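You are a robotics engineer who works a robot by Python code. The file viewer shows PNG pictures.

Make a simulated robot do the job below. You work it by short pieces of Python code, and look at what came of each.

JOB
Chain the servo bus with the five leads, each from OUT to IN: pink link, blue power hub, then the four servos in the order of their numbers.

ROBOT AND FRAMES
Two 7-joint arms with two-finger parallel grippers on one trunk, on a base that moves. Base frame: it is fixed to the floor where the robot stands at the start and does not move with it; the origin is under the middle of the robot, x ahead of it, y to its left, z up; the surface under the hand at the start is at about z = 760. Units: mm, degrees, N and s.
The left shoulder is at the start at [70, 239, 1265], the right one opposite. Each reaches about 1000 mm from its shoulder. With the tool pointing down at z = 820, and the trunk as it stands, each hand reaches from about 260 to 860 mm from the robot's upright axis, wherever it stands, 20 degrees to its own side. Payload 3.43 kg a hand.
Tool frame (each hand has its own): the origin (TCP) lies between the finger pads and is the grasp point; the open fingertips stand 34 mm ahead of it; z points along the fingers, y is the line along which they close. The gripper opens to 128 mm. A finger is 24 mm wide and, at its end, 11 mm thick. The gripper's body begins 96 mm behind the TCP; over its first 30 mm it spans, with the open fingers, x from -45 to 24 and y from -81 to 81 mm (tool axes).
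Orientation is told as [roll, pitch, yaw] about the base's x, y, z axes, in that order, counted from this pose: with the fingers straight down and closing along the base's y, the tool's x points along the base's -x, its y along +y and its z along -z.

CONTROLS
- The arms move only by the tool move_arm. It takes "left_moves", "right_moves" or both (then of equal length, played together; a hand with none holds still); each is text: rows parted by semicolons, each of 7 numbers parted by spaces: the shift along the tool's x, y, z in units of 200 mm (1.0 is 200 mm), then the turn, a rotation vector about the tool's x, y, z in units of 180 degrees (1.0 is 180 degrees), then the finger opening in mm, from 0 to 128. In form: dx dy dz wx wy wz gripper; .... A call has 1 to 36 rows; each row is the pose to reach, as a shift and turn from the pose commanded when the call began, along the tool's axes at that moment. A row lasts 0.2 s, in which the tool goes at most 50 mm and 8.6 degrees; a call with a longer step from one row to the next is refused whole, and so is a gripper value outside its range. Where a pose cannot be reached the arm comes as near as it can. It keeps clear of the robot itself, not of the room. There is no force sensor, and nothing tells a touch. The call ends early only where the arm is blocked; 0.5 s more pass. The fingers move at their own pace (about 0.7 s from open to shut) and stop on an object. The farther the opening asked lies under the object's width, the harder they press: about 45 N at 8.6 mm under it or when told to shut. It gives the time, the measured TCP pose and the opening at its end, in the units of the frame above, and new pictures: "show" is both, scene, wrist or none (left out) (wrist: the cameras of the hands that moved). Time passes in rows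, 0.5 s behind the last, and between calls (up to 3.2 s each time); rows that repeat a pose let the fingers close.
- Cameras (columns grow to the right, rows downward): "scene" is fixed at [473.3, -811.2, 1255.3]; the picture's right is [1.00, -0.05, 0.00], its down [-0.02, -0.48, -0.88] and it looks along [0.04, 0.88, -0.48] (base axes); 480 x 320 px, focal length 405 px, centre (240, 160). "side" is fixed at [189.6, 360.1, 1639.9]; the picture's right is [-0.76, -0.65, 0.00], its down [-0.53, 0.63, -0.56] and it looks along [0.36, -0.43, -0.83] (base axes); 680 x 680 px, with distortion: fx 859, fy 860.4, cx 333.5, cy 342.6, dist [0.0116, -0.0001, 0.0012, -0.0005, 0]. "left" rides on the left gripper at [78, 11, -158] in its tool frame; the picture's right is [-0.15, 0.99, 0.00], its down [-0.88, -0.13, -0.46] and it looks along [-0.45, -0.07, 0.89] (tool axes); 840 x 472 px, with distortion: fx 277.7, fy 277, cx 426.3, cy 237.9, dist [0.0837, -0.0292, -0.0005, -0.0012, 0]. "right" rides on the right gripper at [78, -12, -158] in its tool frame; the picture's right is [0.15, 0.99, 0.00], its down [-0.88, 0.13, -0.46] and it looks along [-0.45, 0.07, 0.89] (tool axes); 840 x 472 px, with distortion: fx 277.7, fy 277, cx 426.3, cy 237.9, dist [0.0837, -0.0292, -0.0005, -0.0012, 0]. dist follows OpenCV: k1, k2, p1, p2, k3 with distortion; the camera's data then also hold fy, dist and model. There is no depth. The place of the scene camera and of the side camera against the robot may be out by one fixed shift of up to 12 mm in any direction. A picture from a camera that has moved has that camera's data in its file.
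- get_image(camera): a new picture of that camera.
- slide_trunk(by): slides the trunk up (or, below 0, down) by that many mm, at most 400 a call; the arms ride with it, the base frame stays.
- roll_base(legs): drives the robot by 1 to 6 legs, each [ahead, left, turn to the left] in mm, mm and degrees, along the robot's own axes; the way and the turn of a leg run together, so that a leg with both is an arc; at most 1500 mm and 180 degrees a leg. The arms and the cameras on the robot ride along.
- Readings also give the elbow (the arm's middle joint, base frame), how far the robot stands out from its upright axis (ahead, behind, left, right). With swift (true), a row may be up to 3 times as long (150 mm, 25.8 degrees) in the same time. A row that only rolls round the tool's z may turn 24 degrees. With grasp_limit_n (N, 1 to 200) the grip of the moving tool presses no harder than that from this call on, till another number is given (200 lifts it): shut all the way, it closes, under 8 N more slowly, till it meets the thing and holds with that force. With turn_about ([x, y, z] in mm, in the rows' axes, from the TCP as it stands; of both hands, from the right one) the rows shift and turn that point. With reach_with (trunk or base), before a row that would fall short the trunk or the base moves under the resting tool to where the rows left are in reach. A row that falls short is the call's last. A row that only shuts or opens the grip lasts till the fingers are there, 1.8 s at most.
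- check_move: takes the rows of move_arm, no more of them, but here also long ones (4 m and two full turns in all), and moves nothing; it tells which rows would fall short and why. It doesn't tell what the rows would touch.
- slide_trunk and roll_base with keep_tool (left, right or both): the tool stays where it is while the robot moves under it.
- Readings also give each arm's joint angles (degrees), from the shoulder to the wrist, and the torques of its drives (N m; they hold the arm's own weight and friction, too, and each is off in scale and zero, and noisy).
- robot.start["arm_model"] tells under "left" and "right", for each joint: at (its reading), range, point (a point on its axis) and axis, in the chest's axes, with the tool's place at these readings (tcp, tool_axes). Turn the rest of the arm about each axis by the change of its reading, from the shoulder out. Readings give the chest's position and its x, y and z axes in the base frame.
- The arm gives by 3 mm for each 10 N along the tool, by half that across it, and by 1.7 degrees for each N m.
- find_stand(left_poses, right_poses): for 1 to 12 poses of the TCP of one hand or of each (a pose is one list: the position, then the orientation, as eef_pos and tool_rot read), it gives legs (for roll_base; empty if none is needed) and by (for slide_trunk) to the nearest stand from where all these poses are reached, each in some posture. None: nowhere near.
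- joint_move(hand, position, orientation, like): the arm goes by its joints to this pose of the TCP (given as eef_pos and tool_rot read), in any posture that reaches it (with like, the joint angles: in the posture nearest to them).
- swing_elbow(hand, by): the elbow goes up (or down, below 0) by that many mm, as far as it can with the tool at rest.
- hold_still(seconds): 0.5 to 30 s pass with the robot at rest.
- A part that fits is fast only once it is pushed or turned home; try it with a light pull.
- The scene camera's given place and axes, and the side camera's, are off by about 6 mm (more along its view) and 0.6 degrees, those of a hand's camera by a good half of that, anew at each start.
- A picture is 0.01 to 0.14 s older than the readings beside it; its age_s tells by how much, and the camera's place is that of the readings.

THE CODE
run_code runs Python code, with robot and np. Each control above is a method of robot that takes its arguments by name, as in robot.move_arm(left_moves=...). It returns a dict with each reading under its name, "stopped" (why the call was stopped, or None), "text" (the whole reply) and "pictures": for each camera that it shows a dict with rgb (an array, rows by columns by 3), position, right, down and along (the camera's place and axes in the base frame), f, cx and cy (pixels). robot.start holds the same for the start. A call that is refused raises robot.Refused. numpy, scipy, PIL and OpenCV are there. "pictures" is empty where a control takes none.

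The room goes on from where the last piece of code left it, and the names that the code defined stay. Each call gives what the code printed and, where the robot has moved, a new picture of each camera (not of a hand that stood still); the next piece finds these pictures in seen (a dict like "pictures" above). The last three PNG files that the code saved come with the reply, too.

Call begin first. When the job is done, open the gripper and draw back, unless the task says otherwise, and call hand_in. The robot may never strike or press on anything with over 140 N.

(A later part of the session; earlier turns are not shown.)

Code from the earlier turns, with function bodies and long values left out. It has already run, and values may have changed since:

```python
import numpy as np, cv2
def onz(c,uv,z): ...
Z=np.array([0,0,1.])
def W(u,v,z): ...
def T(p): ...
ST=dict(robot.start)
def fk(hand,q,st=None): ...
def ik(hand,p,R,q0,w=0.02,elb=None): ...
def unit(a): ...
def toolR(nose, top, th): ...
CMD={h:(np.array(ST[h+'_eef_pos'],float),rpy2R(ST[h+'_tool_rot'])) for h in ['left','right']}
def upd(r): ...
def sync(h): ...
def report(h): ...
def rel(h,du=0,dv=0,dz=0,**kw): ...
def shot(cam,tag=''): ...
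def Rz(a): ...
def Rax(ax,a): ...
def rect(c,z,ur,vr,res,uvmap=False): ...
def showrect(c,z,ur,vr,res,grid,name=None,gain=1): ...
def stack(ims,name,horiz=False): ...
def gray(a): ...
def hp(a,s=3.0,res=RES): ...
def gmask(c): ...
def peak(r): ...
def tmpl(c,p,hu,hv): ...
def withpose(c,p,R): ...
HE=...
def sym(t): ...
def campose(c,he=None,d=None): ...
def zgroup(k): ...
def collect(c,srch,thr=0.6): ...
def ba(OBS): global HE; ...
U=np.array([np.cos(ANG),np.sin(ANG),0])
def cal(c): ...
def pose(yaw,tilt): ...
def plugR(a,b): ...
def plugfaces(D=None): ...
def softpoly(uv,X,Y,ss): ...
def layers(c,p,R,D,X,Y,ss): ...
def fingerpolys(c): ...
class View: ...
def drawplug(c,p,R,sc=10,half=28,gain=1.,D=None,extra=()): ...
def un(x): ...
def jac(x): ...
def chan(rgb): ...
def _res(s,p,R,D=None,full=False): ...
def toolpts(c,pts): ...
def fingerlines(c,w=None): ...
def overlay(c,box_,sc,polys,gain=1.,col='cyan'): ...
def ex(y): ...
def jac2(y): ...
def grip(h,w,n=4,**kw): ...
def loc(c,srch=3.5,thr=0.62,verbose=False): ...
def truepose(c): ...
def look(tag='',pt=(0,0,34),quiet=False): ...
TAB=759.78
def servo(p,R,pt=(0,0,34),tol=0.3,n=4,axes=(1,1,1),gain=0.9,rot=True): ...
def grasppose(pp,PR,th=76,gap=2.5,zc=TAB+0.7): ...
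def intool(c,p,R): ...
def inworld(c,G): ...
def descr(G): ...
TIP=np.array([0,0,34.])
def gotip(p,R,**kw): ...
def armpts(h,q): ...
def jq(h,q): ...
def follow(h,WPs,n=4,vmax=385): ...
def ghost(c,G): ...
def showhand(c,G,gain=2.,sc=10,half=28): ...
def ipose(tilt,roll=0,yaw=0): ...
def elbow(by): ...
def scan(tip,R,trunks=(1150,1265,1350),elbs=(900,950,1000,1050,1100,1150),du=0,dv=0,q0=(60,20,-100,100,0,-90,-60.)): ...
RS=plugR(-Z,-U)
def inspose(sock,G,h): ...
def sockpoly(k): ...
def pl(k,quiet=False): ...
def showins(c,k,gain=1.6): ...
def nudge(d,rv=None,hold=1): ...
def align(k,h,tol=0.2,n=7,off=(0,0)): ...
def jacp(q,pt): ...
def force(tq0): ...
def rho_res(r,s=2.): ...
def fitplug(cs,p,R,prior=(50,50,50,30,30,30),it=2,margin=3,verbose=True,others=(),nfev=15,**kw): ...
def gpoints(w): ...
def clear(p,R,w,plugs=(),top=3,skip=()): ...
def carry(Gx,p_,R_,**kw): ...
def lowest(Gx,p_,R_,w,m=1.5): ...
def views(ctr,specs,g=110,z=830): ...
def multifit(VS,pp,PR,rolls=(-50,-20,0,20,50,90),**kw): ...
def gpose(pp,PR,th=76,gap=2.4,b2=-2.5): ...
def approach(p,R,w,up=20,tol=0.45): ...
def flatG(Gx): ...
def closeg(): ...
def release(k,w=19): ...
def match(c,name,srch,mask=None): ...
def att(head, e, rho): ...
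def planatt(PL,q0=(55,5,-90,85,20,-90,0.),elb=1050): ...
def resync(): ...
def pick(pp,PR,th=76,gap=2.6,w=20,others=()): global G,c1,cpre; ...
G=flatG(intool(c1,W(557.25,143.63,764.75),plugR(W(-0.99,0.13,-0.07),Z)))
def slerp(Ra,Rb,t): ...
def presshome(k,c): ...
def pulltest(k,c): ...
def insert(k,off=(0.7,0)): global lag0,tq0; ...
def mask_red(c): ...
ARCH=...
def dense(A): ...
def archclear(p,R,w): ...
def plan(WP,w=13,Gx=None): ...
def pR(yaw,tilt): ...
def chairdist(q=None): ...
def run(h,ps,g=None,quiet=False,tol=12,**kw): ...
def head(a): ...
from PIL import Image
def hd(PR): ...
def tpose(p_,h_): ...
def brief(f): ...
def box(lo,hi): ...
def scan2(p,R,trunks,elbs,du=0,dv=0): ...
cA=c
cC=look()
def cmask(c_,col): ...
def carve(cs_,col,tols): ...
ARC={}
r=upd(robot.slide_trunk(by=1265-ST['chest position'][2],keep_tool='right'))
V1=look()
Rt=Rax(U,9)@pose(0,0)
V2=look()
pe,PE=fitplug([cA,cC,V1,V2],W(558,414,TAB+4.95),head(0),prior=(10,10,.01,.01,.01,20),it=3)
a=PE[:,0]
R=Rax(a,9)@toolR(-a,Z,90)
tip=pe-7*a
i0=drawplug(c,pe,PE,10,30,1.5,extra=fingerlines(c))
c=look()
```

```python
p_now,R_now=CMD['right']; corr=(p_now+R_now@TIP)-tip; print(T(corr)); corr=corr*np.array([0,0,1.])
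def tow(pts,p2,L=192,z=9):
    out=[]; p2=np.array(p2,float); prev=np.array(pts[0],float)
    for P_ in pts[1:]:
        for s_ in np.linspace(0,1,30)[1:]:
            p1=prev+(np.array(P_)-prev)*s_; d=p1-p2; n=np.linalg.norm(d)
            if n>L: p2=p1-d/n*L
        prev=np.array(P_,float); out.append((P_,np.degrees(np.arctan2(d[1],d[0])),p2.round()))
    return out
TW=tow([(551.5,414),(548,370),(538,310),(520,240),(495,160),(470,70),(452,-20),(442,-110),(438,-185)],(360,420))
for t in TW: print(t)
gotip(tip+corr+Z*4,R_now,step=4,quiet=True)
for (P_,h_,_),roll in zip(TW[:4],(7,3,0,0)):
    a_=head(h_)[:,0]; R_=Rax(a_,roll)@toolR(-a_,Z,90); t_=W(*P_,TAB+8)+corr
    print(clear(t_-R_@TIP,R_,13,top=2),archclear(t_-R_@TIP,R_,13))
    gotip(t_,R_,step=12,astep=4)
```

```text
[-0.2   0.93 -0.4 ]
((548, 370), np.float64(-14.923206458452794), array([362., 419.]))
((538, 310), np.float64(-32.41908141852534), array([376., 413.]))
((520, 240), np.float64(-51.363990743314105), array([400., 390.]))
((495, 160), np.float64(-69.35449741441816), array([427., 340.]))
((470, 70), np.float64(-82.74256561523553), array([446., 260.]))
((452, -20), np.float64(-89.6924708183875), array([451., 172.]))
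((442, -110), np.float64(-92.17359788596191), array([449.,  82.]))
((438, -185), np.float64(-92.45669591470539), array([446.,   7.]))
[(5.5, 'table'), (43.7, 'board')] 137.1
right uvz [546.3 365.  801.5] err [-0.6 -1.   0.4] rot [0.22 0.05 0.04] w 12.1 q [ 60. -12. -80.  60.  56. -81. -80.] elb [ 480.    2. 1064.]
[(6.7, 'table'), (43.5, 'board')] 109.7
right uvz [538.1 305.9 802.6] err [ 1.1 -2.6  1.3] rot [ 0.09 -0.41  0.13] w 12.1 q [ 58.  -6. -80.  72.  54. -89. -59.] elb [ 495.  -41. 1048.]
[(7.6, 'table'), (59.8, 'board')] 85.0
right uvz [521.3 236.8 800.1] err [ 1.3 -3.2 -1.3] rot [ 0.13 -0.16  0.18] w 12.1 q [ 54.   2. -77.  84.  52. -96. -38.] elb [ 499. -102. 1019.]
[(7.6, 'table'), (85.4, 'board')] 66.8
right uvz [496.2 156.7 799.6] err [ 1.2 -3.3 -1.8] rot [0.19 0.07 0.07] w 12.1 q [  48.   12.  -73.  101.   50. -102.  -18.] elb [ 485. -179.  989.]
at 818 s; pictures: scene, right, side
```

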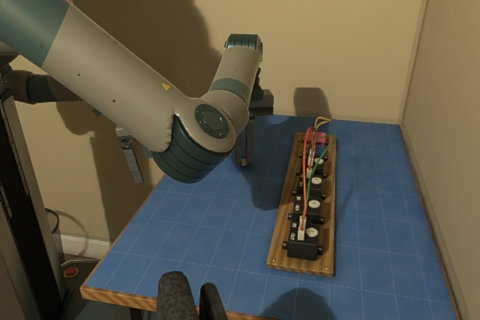

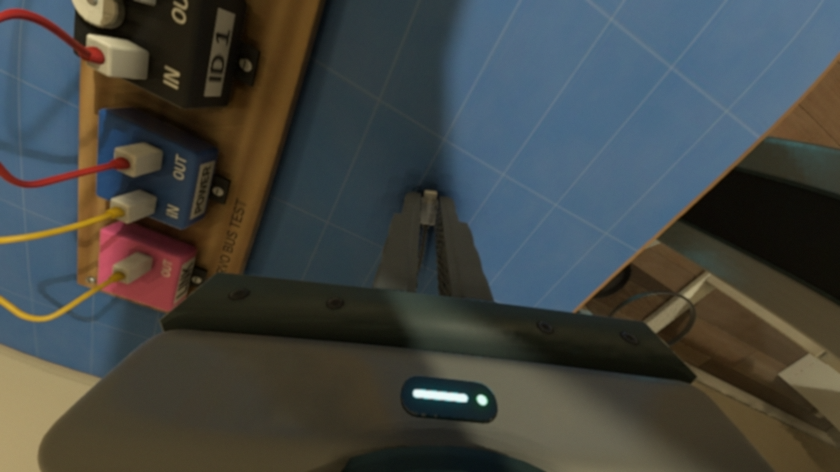

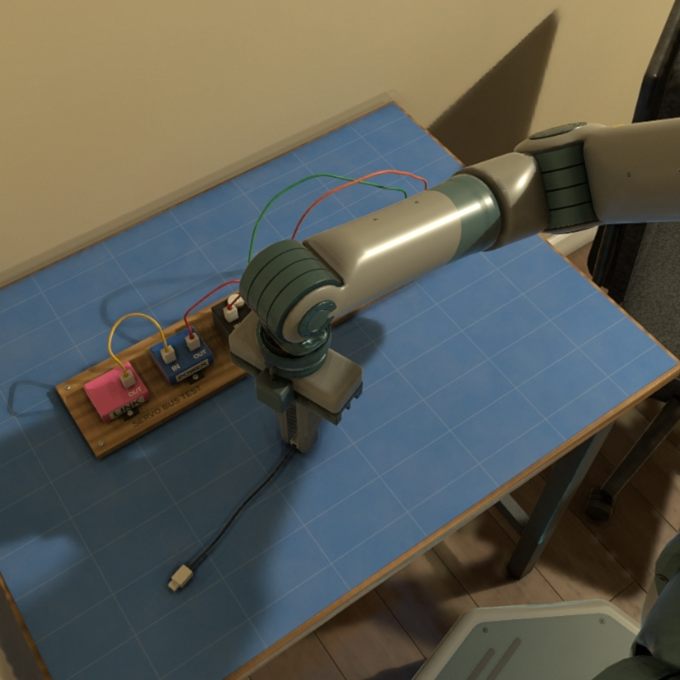

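```python
rel('right',0,0,8)
elbow(80)
r=upd(robot.slide_trunk(by=125,keep_tool='right')); print(r['stopped']); sync('left'); report('right'); print(chairdist(),ST['chest position'])
if ST['right_elbow'][2]<1160: elbow(1175-ST['right_elbow'][2])
resync()
for (P_,h_,_) in TW[4:]:
    a_=head(h_)[:,0]; R_=toolR(-a_,Z,90); t_=W(*P_,TAB+9)
    gotip(t_,R_,step=12,astep=4); print(chairdist())
c=look()
```

```text
right uvz [494.9 159.1 808.8] err [-0.1 -0.9 -0.6] rot [0.09 0.04 0.17] w 12.1 q [  48.   11.  -73.  102.   50. -103.  -17.] elb [ 491. -175.  988.]
chest axes: [[1.0, -0.0028, -0.0019], [0.0028, 1.0, -0.0003], [0.0019, 0.0003, 1.0]]
right uvz [494.9 159.3 808.7] err [-0.1 -0.7 -0.7] rot [ 0.13 -0.06  0.07] w 12.1 q [ 63.  13. -91. 102.  62. -88.  -7.] elb [ 544. -174. 1074.]
None
right uvz [494.2 158.5 807.9] err [-0.8 -1.5 -1.5] rot [0.09 0.04 0.17] w 12.1 q [ 55.  11. -97.  87.  55. -77. -13.] elb [ 511. -163. 1140.]
174 [36.5, -0.2, 1390.3]
chest axes: [[1.0, -0.0028, -0.0019], [0.0028, 1.0, -0.0005], [0.0019, 0.0004, 1.0]]
right uvz [494.  158.7 808.4] err [-1.  -1.3 -1. ] rot [0.19 0.07 0.07] w 12.1 q [  61.   10. -106.   88.   60.  -70.   -9.] elb [ 527. -153. 1174.]
right uvz [470.   69.3 803.6] err [ 0.  -0.7  0.8] rot [-0.16 -0.32  0.16] w 12.1 q [  58.   21. -106.  101.   53.  -72.    8.] elb [ 525. -238. 1166.]
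132
right uvz [451.1 -21.3 802.5] err [-0.9 -1.3 -0.3] rot [ 0.3  -0.2   0.11] w 12.1 q [  56.   33. -107.  111.   47.  -71.   15.] elb [ 509. -326. 1169.]
86
right uvz [ 442.6 -111.1  804.3] err [ 0.6 -1.1  1.5] rot [ 0.2  -0.01  0.19] w 12.1 q [  55.   44. -110.  118.   43.  -67.   14.] elb [ 484. -410. 1193.]
101
right uvz [ 437.4 -184.8  802.1] err [-0.6  0.2 -0.7] rot [ 0.3  -0.01  0.47] w 12.1 q [  54.   54. -111.  120.   41.  -62.    9.] elb [ 450. -469. 1216.]
96
#466 n=8 e=0.17 pt [ 438.31 -184.54  767.93] vs cmd [ 0.31  0.46 -0.85] rot [0.42 0.01 0.31] sd [0.09 0.11 0.16]
at 832 s; pictures: scene, right, left, side
```

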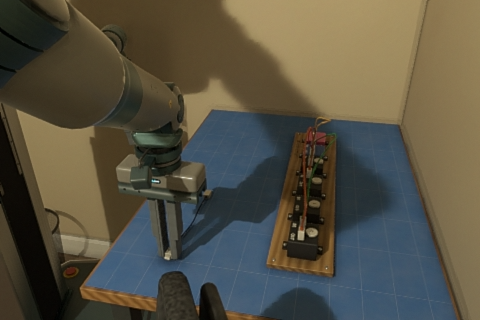

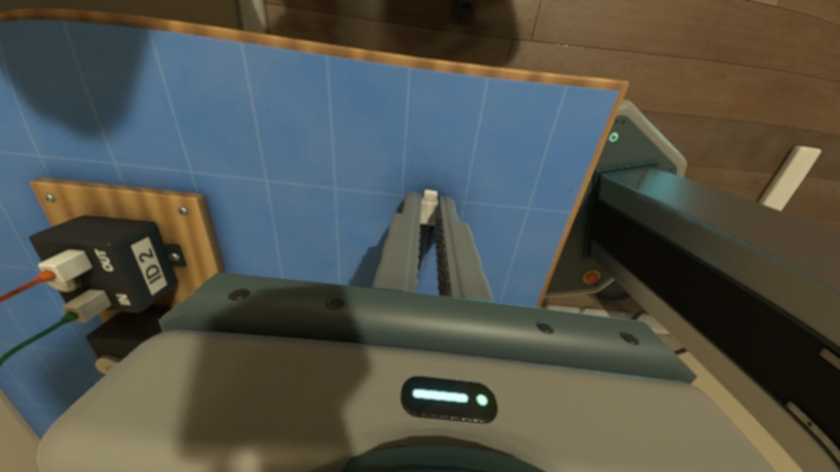

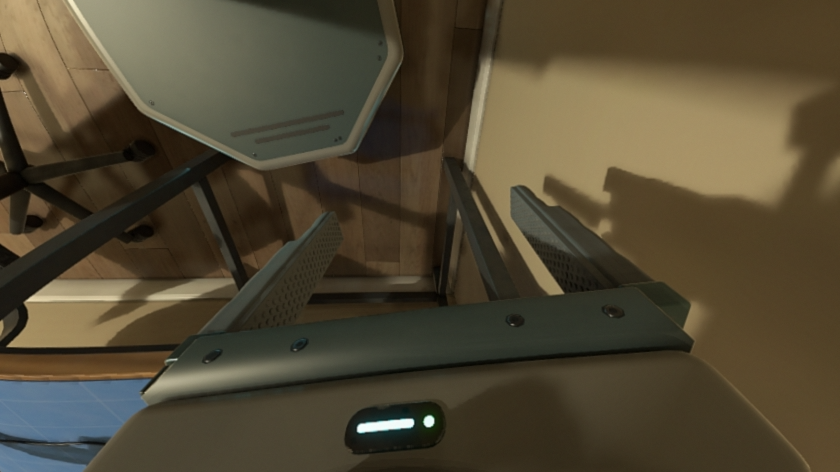

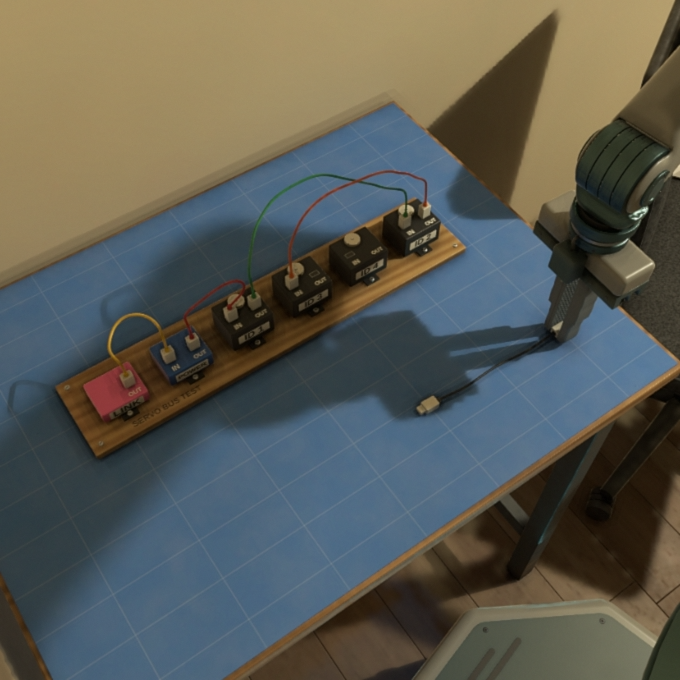

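```python
resync()
a_=head(-100)[:,0]; R_=toolR(-a_,Z,90)
gotip(W(415,-180,TAB+8),R_,step=8,astep=3,quiet=True)
gotip(W(415,-180,TAB+4.6),R_,step=3,hold=2); c=look()
run('right',[CMD['right']]*7,[10,14,17,20,23,26,26],quiet=True)
gotip(W(415,-180,830),R_,g=26,step=10,hold=1,grasp_limit_n=200)
c=look(); Image.fromarray(c['rgb']).crop((330,130,530,300)).resize((800,680)).save('a.png')
```

```text
right uvz [ 415.3 -181.1  799.9] err [ 0.3 -1.1  1.5] rot [-0.2   0.04 -0.39] w 12.1 q [  51.   54. -110.  122.   38.  -64.   20.] elb [ 443. -471. 1206.]
#468 n=8 e=0.20 pt [ 415.64 -180.9   764.49] vs cmd [ 0.64 -0.9   0.11] rot [-0.07  0.1  -0.25] sd [0.08 0.11 0.19]
right uvz [ 416.4 -179.6  864.1] err [1.4 0.4 0.1] rot [-0.31 -0.05 -0.19] w 26.1 q [  56.   57. -109.  131.   42.  -71.   21.] elb [ 448. -485. 1239.]
#469 n=10 e=0.20 pt [ 416.47 -180.64  829.44] vs cmd [ 1.47 -0.64 -0.56] rot [-0.31 -0.12 -0.22] sd [0.11 0.17 0.29]
at 838 s; pictures: scene, right, side, a.png
```

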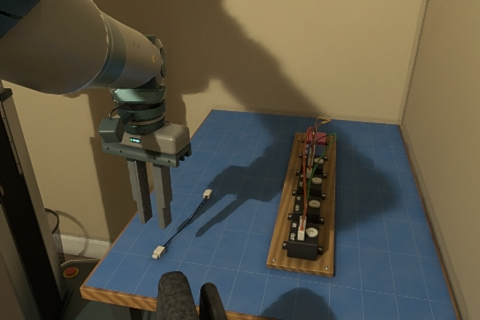

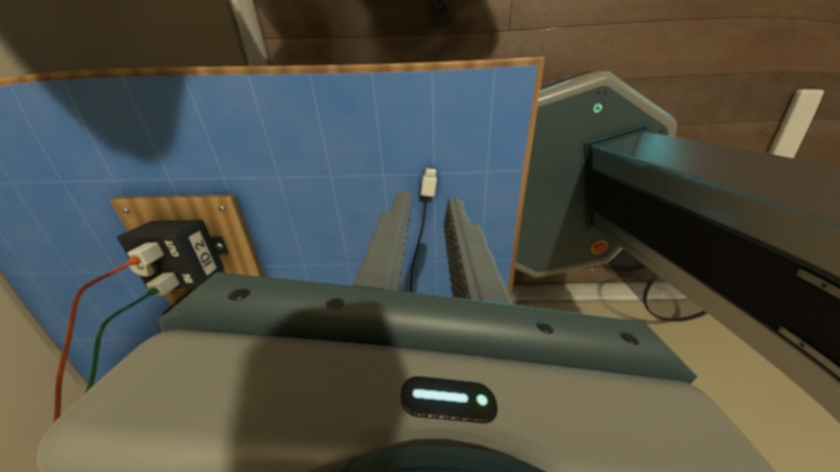

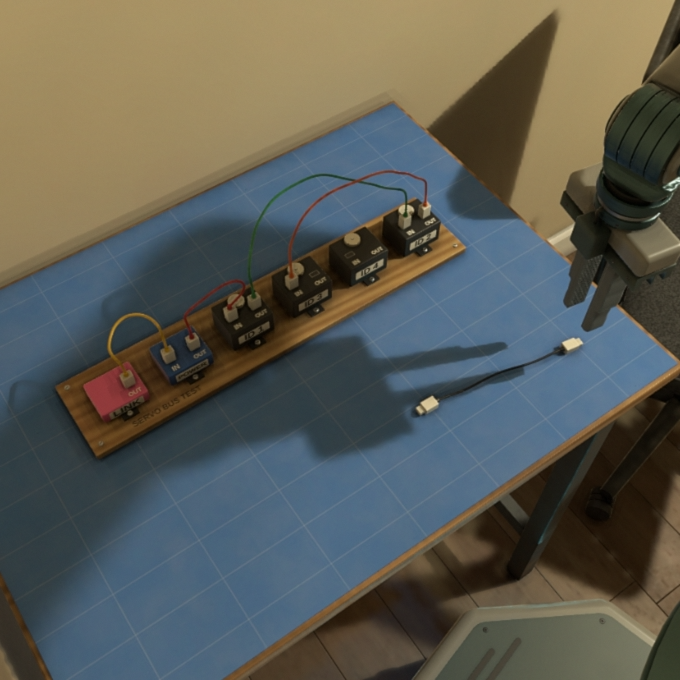

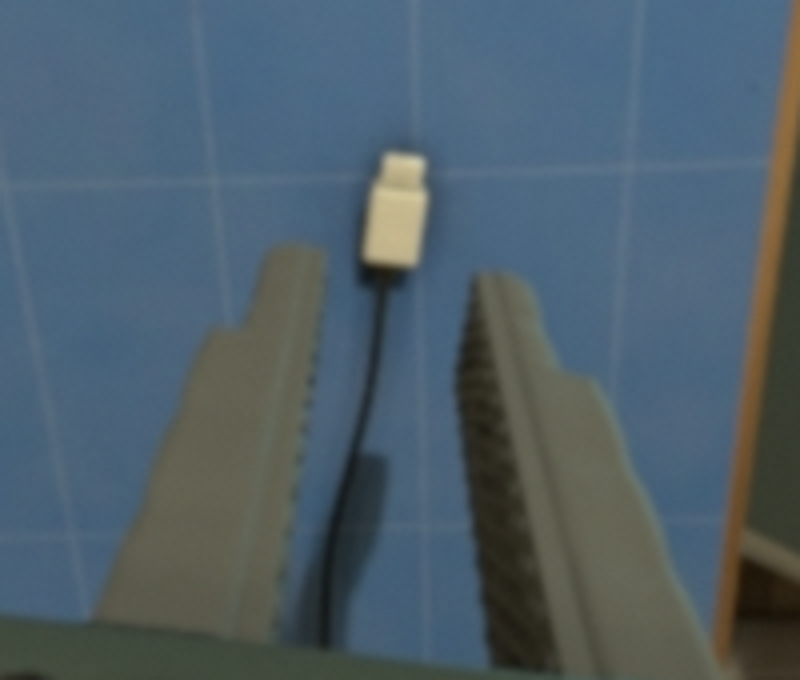

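```python
gotip(W(500,-80,875),pose(-40,5),g=30,step=18,astep=6,quiet=True)
gotip(W(605,-8,870),pose(0,6),step=15,astep=5,hold=1)
tq_a=np.array(ST['right_joint torques'])
gotip(W(690,-8,868),pose(0,4),step=6,hold=1); print(force(tq_a))
```

```text
right uvz [602.1  -7.3 902.9] err [ 0.7  0.7 -0.9] rot [-0.4  -0.2  -0.33] w 30.2 q [  81.   30. -119.  105.   65.  -62.  -80.] elb [ 573. -295. 1313.]
right uvz [688.4  -8.6 900.8] err [ 0.7 -0.6 -1.1] rot [-0.2 -0.2 -0.1] w 30.2 q [  81.   28. -117.   88.   78.  -58.  -99.] elb [ 580. -278. 1316.]
[ 0.95  0.22 -3.37]
at 847 s; pictures: scene, right, side
```

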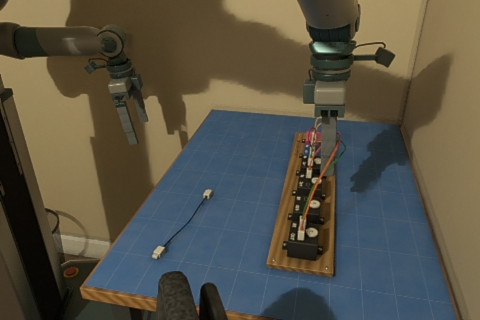

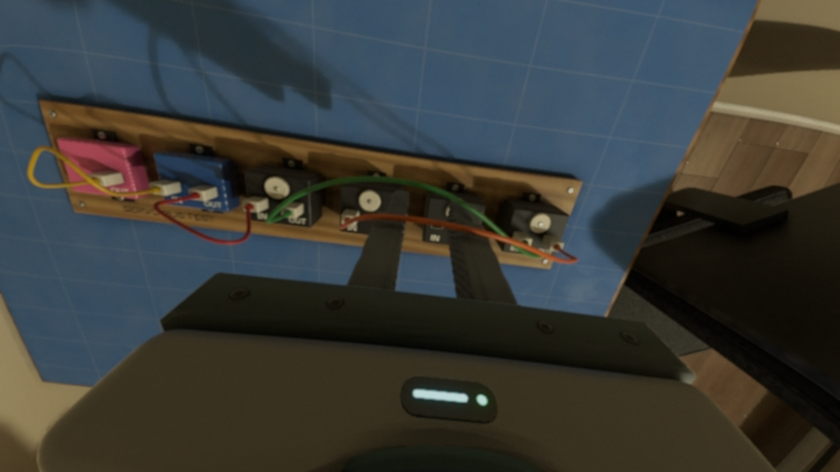

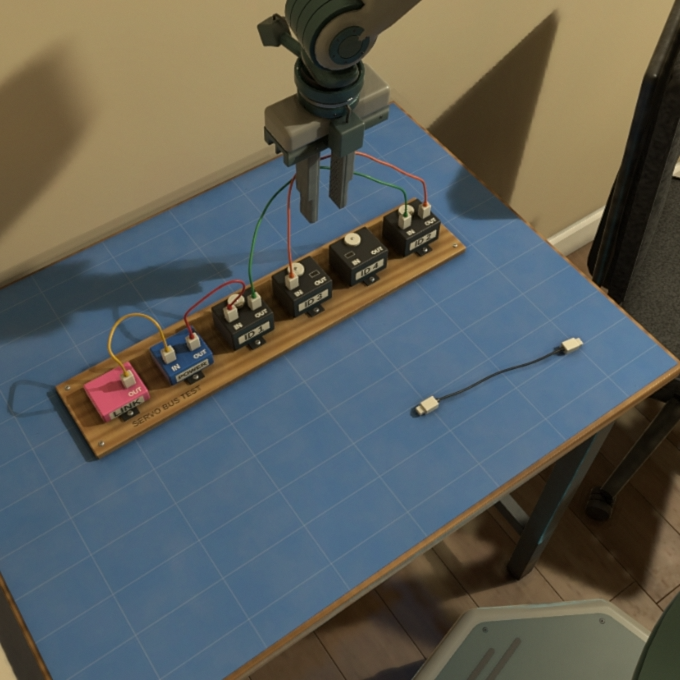

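```python
gotip(W(722,-8,860),pose(0,2),step=6,hold=2,quiet=True); c=look(); Image.fromarray(c['rgb']).save('b.png')
gotip(W(610,-8,868),pose(0,6),step=10,hold=1,quiet=True)
gotip(W(540,-40,880),pose(5,45),g=50,step=15,astep=5,hold=2); cB=look()
gotip(W(530,70,885),pose(0,35),g=50,step=15,astep=5,hold=2); cC=look(); cS=shot('side')
def arcs(cs_,tols):
    for col in 'go':
        A_=carve(cs_,col,tols); ARC[col]=A_; print(col,len(A_))
        for v0 in range(-150,130,20):
            s_=A_[(A_[:,1]>=v0)&(A_[:,1]<v0+20)]
            if len(s_): print('  v',v0+10,'u %d..%d z %d..%d'%(s_[:,0].min(),s_[:,0].max(),s_[:,2].min(),s_[:,2].max()))
arcs([cB,cC,cS],[1,1,4])
stack([Image.fromarray(cB['rgb']),Image.fromarray(cC['rgb'])],'a.png',True)
```

```text
#470 n=21 e=0.22 pt [722.43  -7.63 858.66] vs cmd [ 0.43  0.37 -1.34] rot [-0.43 -0.2  -0.02] sd [0.14 0.1  0.07]
right uvz [515.5 -41.3 904.6] err [-0.5  0.8  0.6] rot [-0.22  0.08 -0.6 ] w 50.2 q [  65.   29. -128.  129.    3. -100.  -50.] elb [ 536. -299. 1206.]
#471 n=27 e=0.14 pt [540.15 -39.97 880.65] vs cmd [0.15 0.03 0.65] rot [-0.18  0.04 -0.48] sd [0.12 0.1  0.13]
right uvz [509.8  71.7 913. ] err [-0.7  1.7  0.1] rot [-0.41 -0.1  -0.27] w 50.2 q [  64.   17. -113.  119.   25. -100.  -53.] elb [ 543. -203. 1195.]
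#472 n=31 e=0.10 pt [529.83  70.58 884.46] vs cmd [-0.17  0.58 -0.54] rot [-0.39 -0.07 -0.2 ] sd [0.09 0.09 0.07]
g 638
  v -120 u 662..667 z 846..853
  v -100 u 647..687 z 826..881
  v -80 u 652..695 z 868..891
  v -60 u 667..710 z 878..906
  v -40 u 672..717 z 886..913
  v 80 u 690..700 z 886..891
  v 100 u 665..695 z 868..888
  v 120 u 652..675 z 826..868
o 163
  v -140 u 647..660 z 826..838
  v -80 u 675..690 z 911..921
  v -60 u 670..690 z 918..938
  v 40 u 680..685 z 898..906
  v 60 u 655..682 z 826..896
at 856 s; pictures: scene, right, side, b.png, a.png
```

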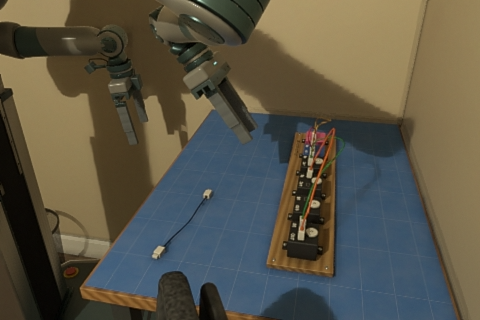

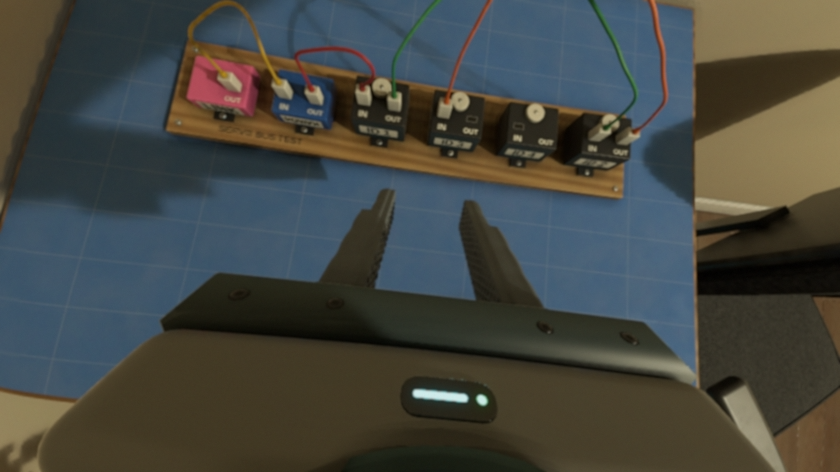

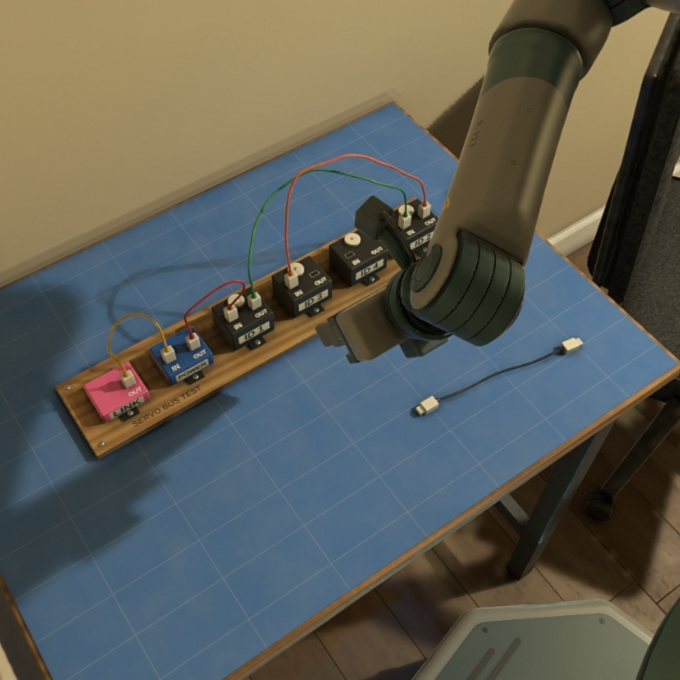

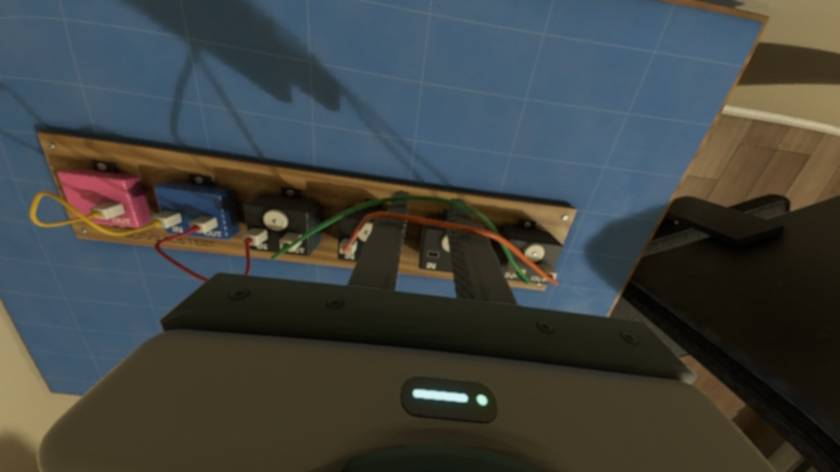

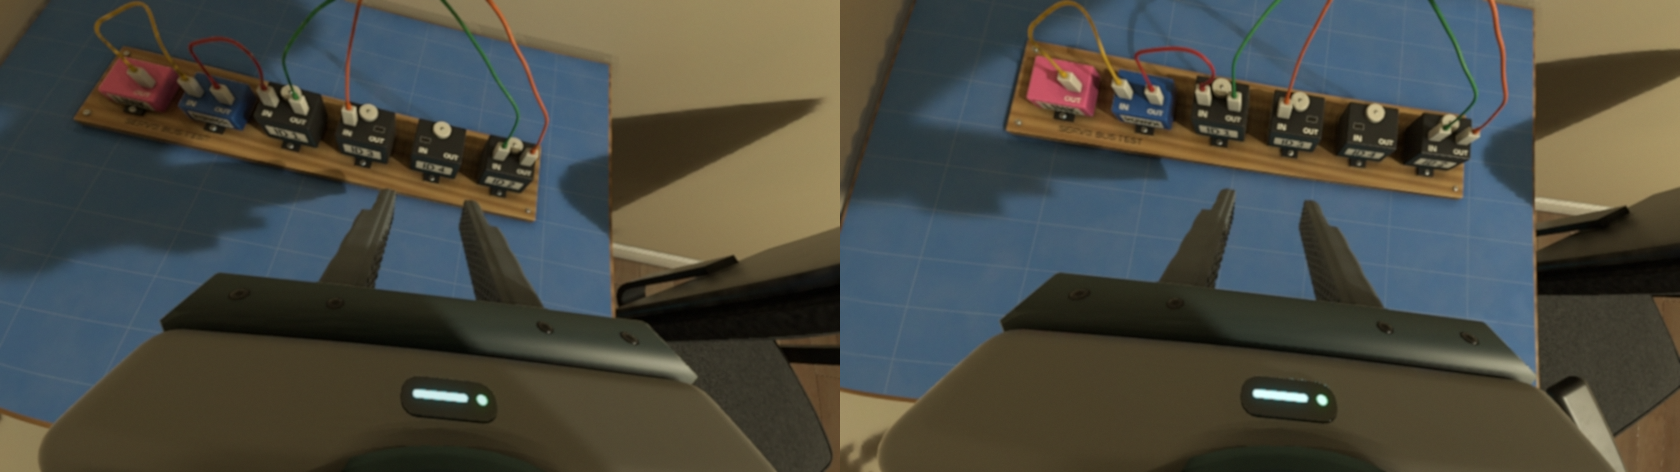

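```python
ARCH[1]=np.array([(656,61,824),(668,58,870),(682,42,902),(692,15,928),(692,-15,936),(684,-50,928),(680,-80,915),(668,-120,885),(660,-141,858),(656,-141,824)],float)
ARCH[2]=np.array([(656,114,824),(665,112,865),(680,95,882),(700,65,900),(715,10,915),(705,-20,908),(682,-70,885),(665,-105,862),(656,-109,824)],float)
g0=onz(cS,np.array([428,405]),765); print(T(g0))
ctr=np.array(g0); VS=views(ctr,[(0,15),(-45,8),(-92,0)],g=80,z=835)
print([c_['n'] for c_ in VS], chairdist())
pp=ctr+W(0,6,0); PR=head(85)
pp,PR=fitplug(VS,pp,PR,it=3); print(hd(PR),'pitch',np.degrees(np.arcsin(PR[2,0])),'roll',np.degrees(np.arcsin(PR[2,1])))
stack([drawplug(c_,pp,PR,10,28,1.4) for c_ in VS],'a.png',True)
```

```text
[445.09  14.36 765.  ]
right uvz [449.    5.2 867.8] err [ 0.  -1.1 -1.2] rot [-0.21 -0.29 -0.19] w 80.2 q [ 43.  32. -82. 118.  46. -93.   9.] elb [ 463. -334. 1110.]
[21, 20, 17] 47
plug [448.31  19.25 765.85] a [0.05 0.99 0.14] b [-0.05 -0.14  0.99] rms 1.77 sd [0.05 0.04 0.23 0.48 0.81 0.19]
87.33766492067733 pitch 7.9623107296581 roll -2.4547350243958723
at 863 s; pictures: scene, right, side, a.png
```

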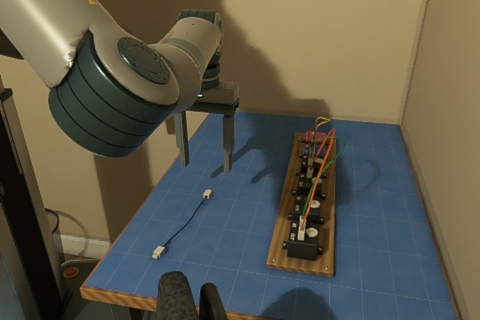

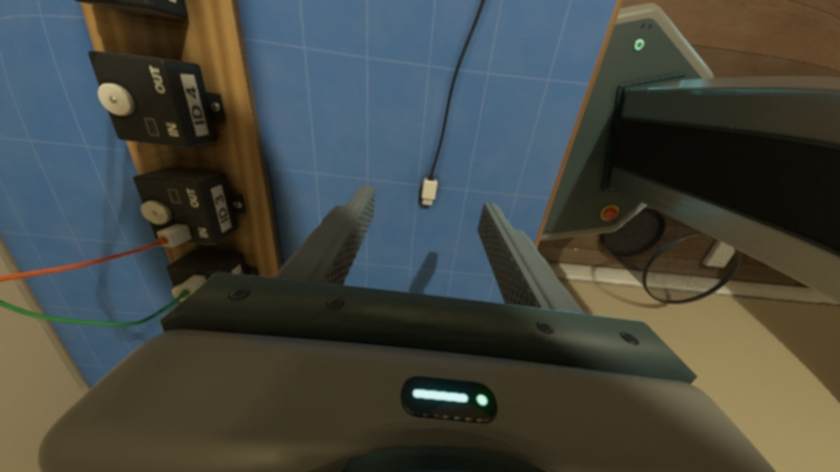

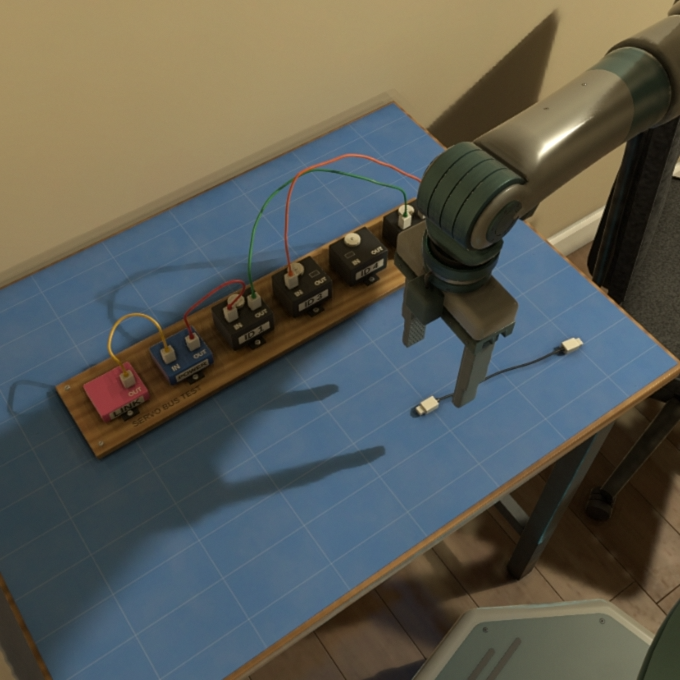

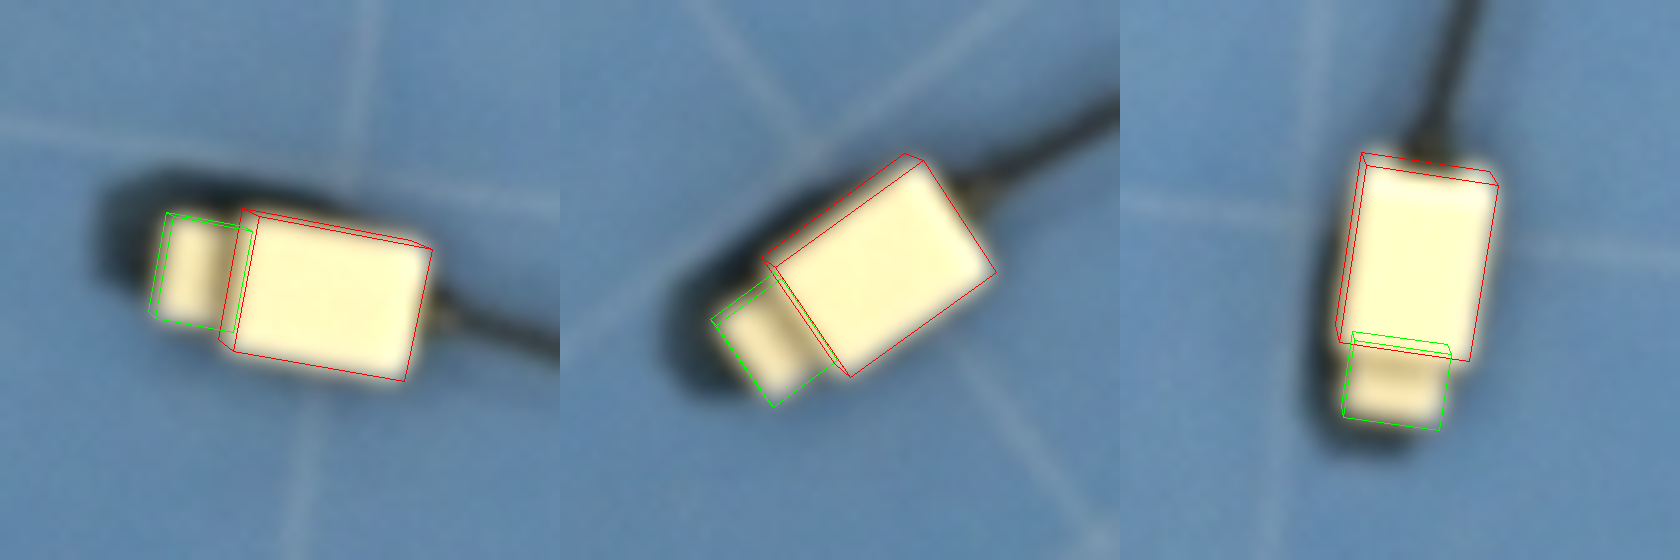

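```python
pz=pp.copy(); pz[2]=TAB+4.95
for c_ in VS: fitplug([c_],pz,head(87.3),prior=(10,10,.01,.01,.01,20))
pf,PF=fitplug(VS,pz,head(87.3),prior=(10,10,.01,.01,.01,20)); print(hd(PF))
elbow(70); resync()
gotip(W(500,15,800),pose(0,50),g=90,step=12,astep=5,hold=2) if False else None
Rv=pose(0,48); d=unit(Rv@(TIP+[14,0,0]-HE[0])); tv=W(448,12,765)-d*((815-765)/-d[2])-Rv@[14,0,0]; print(T(tv),clear(tv-Rv@TIP,Rv,90,top=2))
gotip(tv+Z*20,pose(-40,20),g=90,step=15,astep=6,quiet=True); gotip(tv,Rv,step=15,astep=6,hold=2); cV=look()
stack([drawplug(cV,pf,PF,12,28,1.4),drawplug(cV,pp,PR,12,28,1.4)],'a.png',True)
fitplug(VS+[cV],pf,PF); fitplug([cV],pf,PF,prior=(.3,.3,1,20,20,.3))
```

```text
plug [448.22  19.07 764.73] a [0.03 1.   0.  ] b [-0. -0.  1.] rms 2.13 sd [0.07 0.07 0.01 0.01 0.01 0.35]
plug [448.08  19.29 764.73] a [ 0.04  1.   -0.  ] b [ 0. -0.  1.] rms 1.88 sd [0.07 0.06 0.01 0.01 0.01 0.31]
plug [448.26  19.33 764.73] a [0.04 1.   0.  ] b [-0. -0.  1.] rms 1.39 sd [0.08 0.06 0.01 0.01 0.01 0.3 ]
plug [448.18  19.21 764.73] a [0.04 1.   0.  ] b [-0. -0.  1.] rms 1.85 sd [0.04 0.04 0.01 0.01 0.01 0.19]
87.71550566339269
chest axes: [[1.0, -0.0028, -0.0017], [0.0028, 1.0, 0.0001], [0.0017, -0.0001, 1.0]]
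right uvz [449.    5.1 867.5] err [ 0.1 -1.2 -1.5] rot [-0.31 -0.39 -0.08] w 80.2 q [  58.   31. -102.  118.   52.  -80.   20.] elb [ 522. -314. 1184.]
[409.05  15.3  804.6 ] [(35.9, 'table'), (189.0, 'board')]
right uvz [383.9  16.2 826.9] err [ 0.1  0.9 -0.4] rot [-0.4   0.3  -0.03] w 90.1 q [  58.   -3. -147.  117.   19. -113.  -16.] elb [ 492.  -84. 1146.]
#478 n=24 e=0.13 pt [409.48  15.34 803.7 ] vs cmd [ 0.43  0.04 -0.89] rot [-0.28  0.28 -0.04] sd [0.07 0.1  0.1 ]
plug [448.22  19.23 765.22] a [0.03 1.   0.05] b [-0.05 -0.05  1.  ] rms 1.94 sd [0.03 0.03 0.1  0.38 0.46 0.16]
plug [447.9   19.17 765.33] a [ 0.04  1.   -0.01] b [-0.04  0.01  1.  ] rms 2.21 sd [0.07 0.25 0.41 0.65 0.66 0.28]
at 869 s; pictures: scene, right, side, a.png
```

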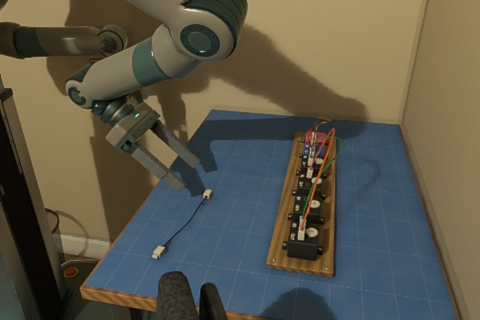

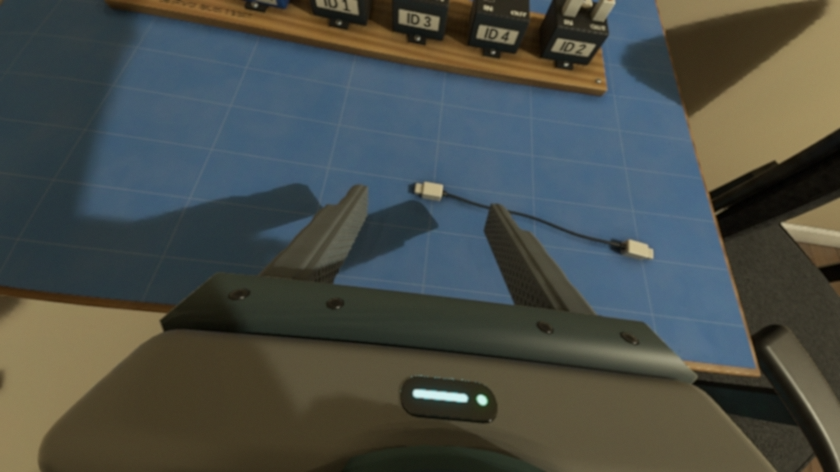

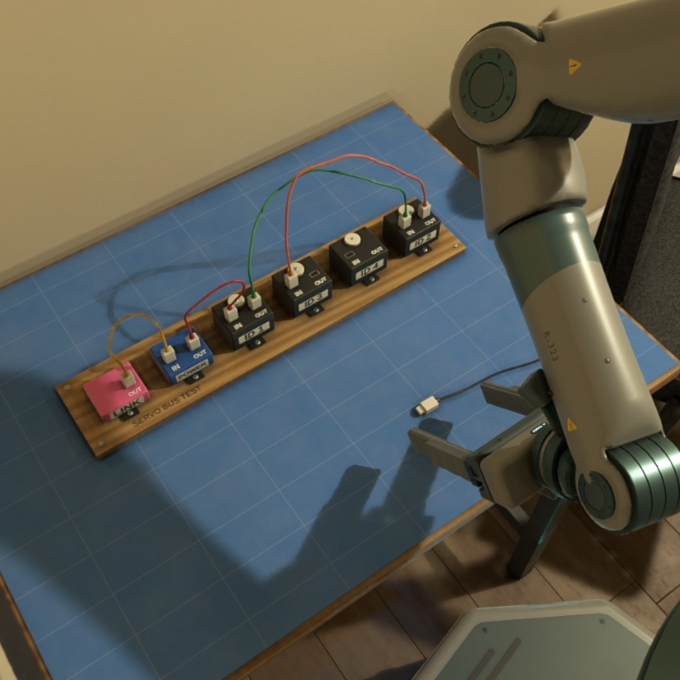

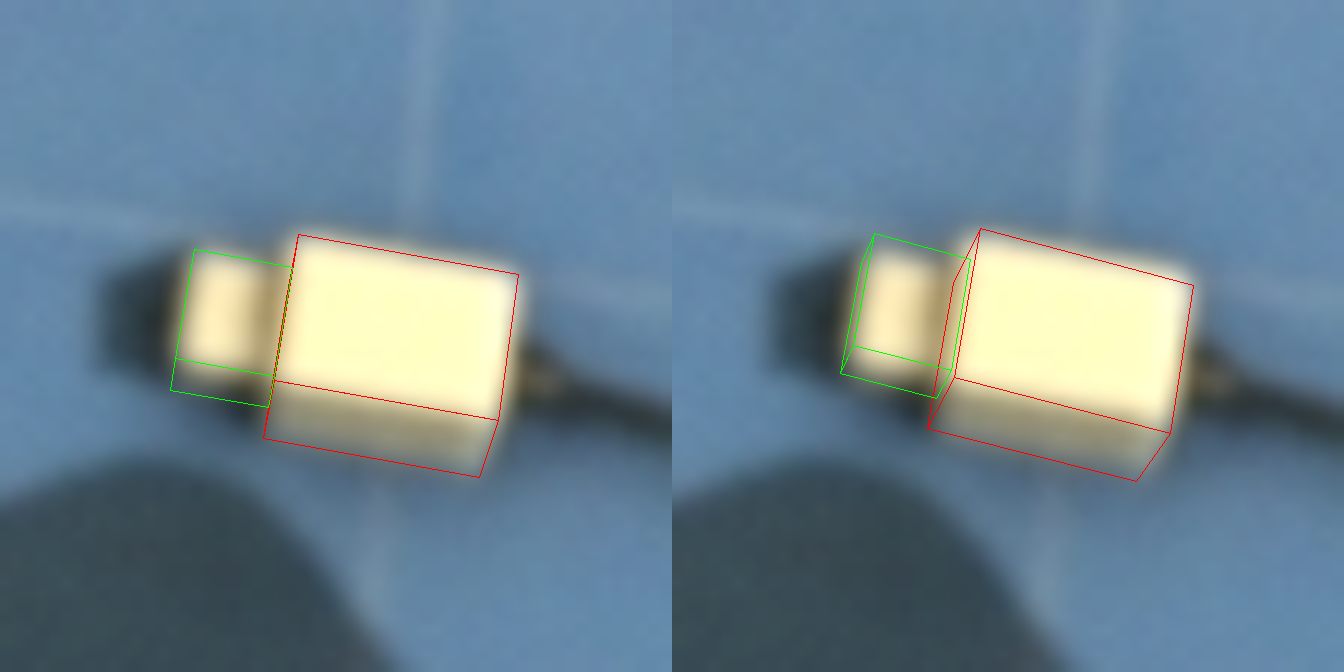

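```python
gotip(W(440,10,835),pose(-20,15),g=40,step=15,astep=6); print(chairdist())
gotip(W(448,5,830),pose(-80,-5),g=24,step=15,astep=6,hold=1); print(chairdist())
if chairdist()<80: elbow(50)
resync(); pick(pf,PF,th=76,gap=2.6,w=20); print(chairdist())
```

```text
right uvz [431.2  12.  868.3] err [-0.5 -1.   0.5] rot [-0.02  0.22 -0.31] w 40.3 q [  72.   17. -126.  122.   44.  -82.  -25.] elb [ 566. -209. 1238.]
210
right uvz [449.5   1.  864.8] err [ 1.  -1.1  0.9] rot [ 0.08  0.12 -0.18] w 24.5 q [  62.   34. -107.  119.   52.  -70.    9.] elb [ 525. -336. 1204.]
119
[(0.7, 'table'), (3.5, 'plug0'), (122.8, '4'), (128.7, 'board')]
right uvz [446.3  -7.4 815.7] err [-0.8  0.7 -0.1] rot [-0.1  0.   0.2] w 20.3 q [  53.   39. -104.  116.   41.  -59.   16.] elb [ 488. -376. 1170.]
  servo #480 n=13 err [ 0.46 -1.02  0.47] rot [ 0.18 -0.11 -0.25]
  servo #481 n=13 err [ 0.55 -0.78  0.49] rot [ 0.18 -0.1  -0.25]
  servo #482 n=14 err [-0.36  0.62  0.19] rot [ 0.29 -0.09 -0.25]
  servo #483 n=15 err [-0.37  0.11 -0.08] rot [ 0.34 -0.12 -0.22]
  servo #484 n=12 err [ 0.45  0.83 -3.59] rot [ 0.27 -0.13 -0.26]
  servo #485 n=12 err [ 0.68  0.06 -0.91] rot [ 0.19 -0.13 -0.27]
  servo #486 n=12 err [-0.03  0.19 -0.04] rot [ 0.21 -0.13 -0.25]
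in hand: pos [-14.33  -0.03  36.17] th 76.22 a_y -0.25 b_y 0.12 C2(a,w,b) [-2.78  0.01  1.56] C1 [-26.09  -0.08  -4.16]
right uvz [446.6  -3.3 797.5] err [-1.9  0.8  1. ] rot [-0.11 -0.29 -0.27] w 11.5 q [  51.   38. -104.  113.   40.  -58.   16.] elb [ 482. -368. 1156.]
#487 n=12 e=0.22 pt [447.88   4.51 763.44] vs cmd [-0.96  0.34 -0.02] rot [-0.07 -0.14 -0.22] sd [0.05 0.04 0.1 ]
in hand: pos [-14.57   0.    36.29] th 76.07 a_y 0.00 b_y -0.00 C2(a,w,b) [-3.05  0.    1.6 ] C1 [-26.34   0.    -4.18]
72
at 882 s; pictures: scene, right, side, a.png
```

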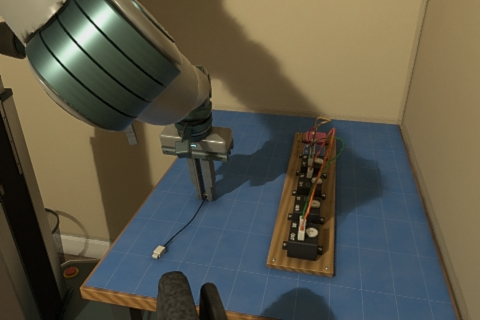

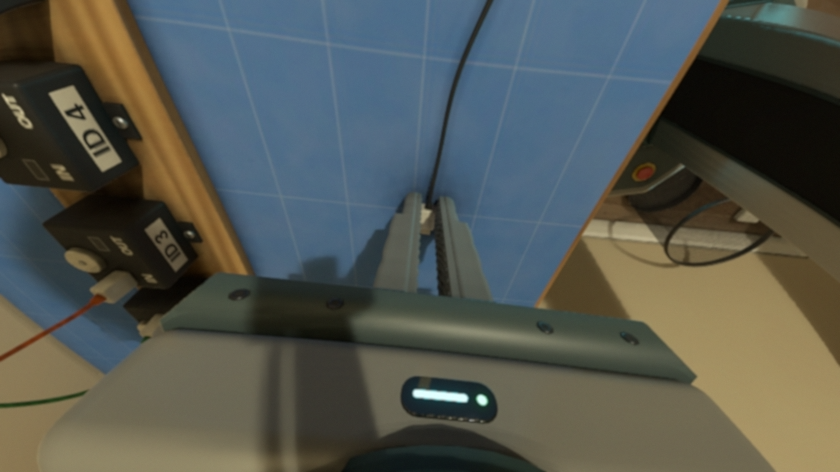

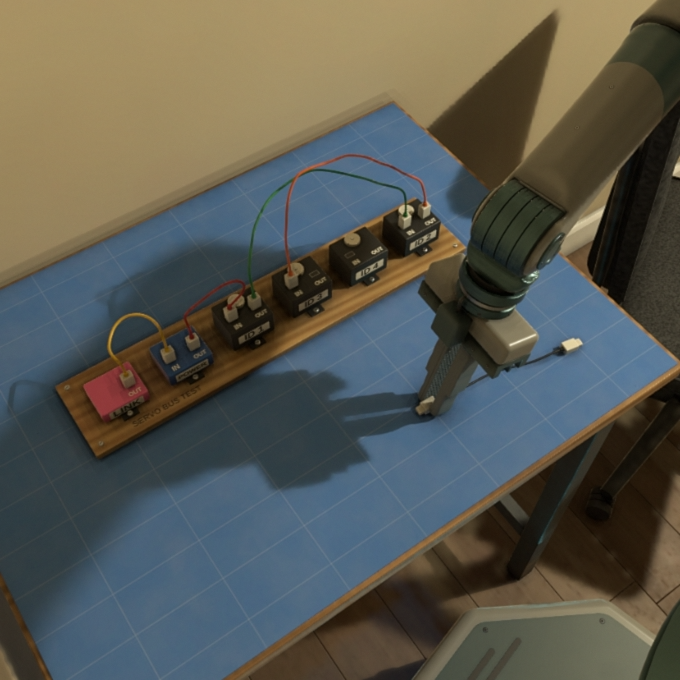

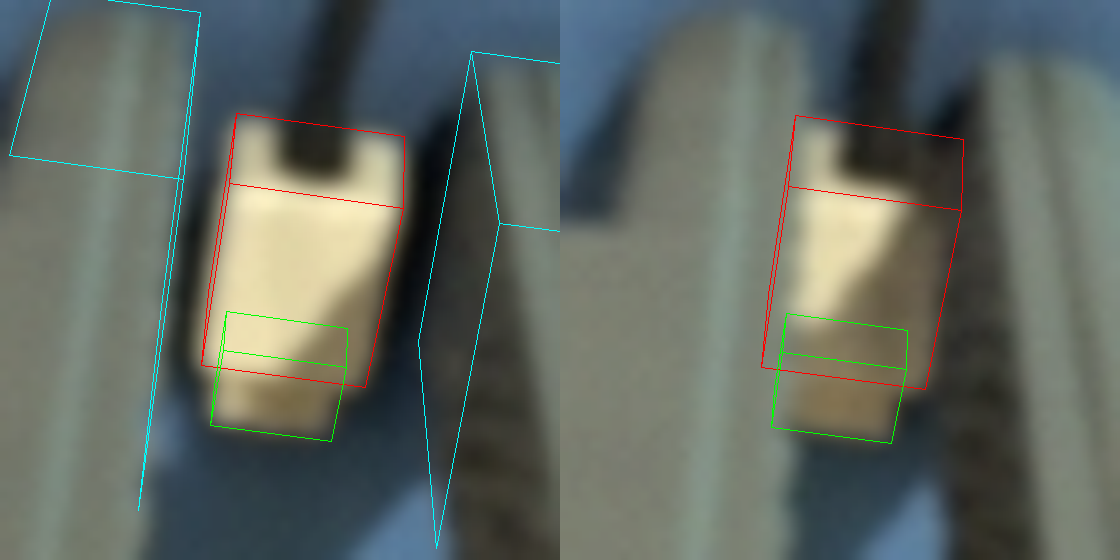

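```python
WP=[((450,30,780),att(-95,3,0)),((470,62,790),att(-100,5,20)),((515,62,808),att(-95,15,45)),((570,48,828),att(-85,40,65)),((622,35,838),att(-85,68,82)),((656.3,29.2,832),RS)]
plan(WP)
q=np.array(ST['right_joint angles'],float)
for P_,R_ in WP:
    Rt=R_@G[1].T; q,er=ik('right',W(*P_)-Rt@G[0],Rt,q); print(q.round(),round(er,2),T(fk('right',q)[2][3]).round(),chairdist(q))
for P_,R_ in WP[:3]:
    carry(G,W(*P_),R_,step=12,astep=4)
c=look(); showhand(c,G,1.6).save('a.png')
```

```text
(450, 30, 780) (9.1, 'table') arch 134.7
(470, 62, 790) (18.7, 'table') arch 142.9
(515, 62, 808) (25.8, 'table') arch 129.2
(570, 48, 828) (40.7, 'table') arch 82.3
(622, 35, 838) (32.5, '3') arch 40.5
(656.3, 29.2, 832) (14.1, '3in') arch 12.9
[  52.   35. -103.  113.   43.  -63.   19.] 0.0 [ 492. -349. 1162.] 75
[  49.   26. -105.  115.   20.  -84.   34.] 0.0 [ 484. -288. 1124.] 72
[  51.   17. -116.  111.    5. -101.   29.] 0.0 [ 491. -225. 1121.] 116
[  59.   11. -132.  105.   -0. -108.   12.] 0.0 [ 514. -176. 1154.] 173
[  64.    5. -146.   97.   -0. -109.   -7.] 0.0 [ 525. -136. 1181.] 221
[  64.    4. -147.   91.    3. -106.  -27.] 0.0 [ 524. -125. 1184.] 232
right uvz [446.5  10.3 813.5] err [-1.6  1.4  0.6] rot [-0.13  0.11 -0.07] w 11.5 q [  52.   35. -103.  114.   42.  -64.   20.] elb [ 493. -348. 1159.]
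right uvz [454.2  45.2 822.4] err [-1.6  1.2  0.7] rot [-0.18  0.15 -0.24] w 11.5 q [  49.   26. -106.  116.   20.  -84.   35.] elb [ 488. -285. 1123.]
right uvz [490.9  50.4 836.2] err [-0.4  2.7  0.6] rot [-0.04  0.18 -0.24] w 11.5 q [  52.   17. -117.  112.    5. -102.   30.] elb [ 496. -222. 1122.]
#488 n=12 e=0.16 pt [514.55  49.4  810.87] vs cmd [-0.1   1.85 -0.06] rot [ 0.05  0.13 -0.18] sd [0.12 0.08 0.16]
at 887 s; pictures: scene, right, side, a.png
```

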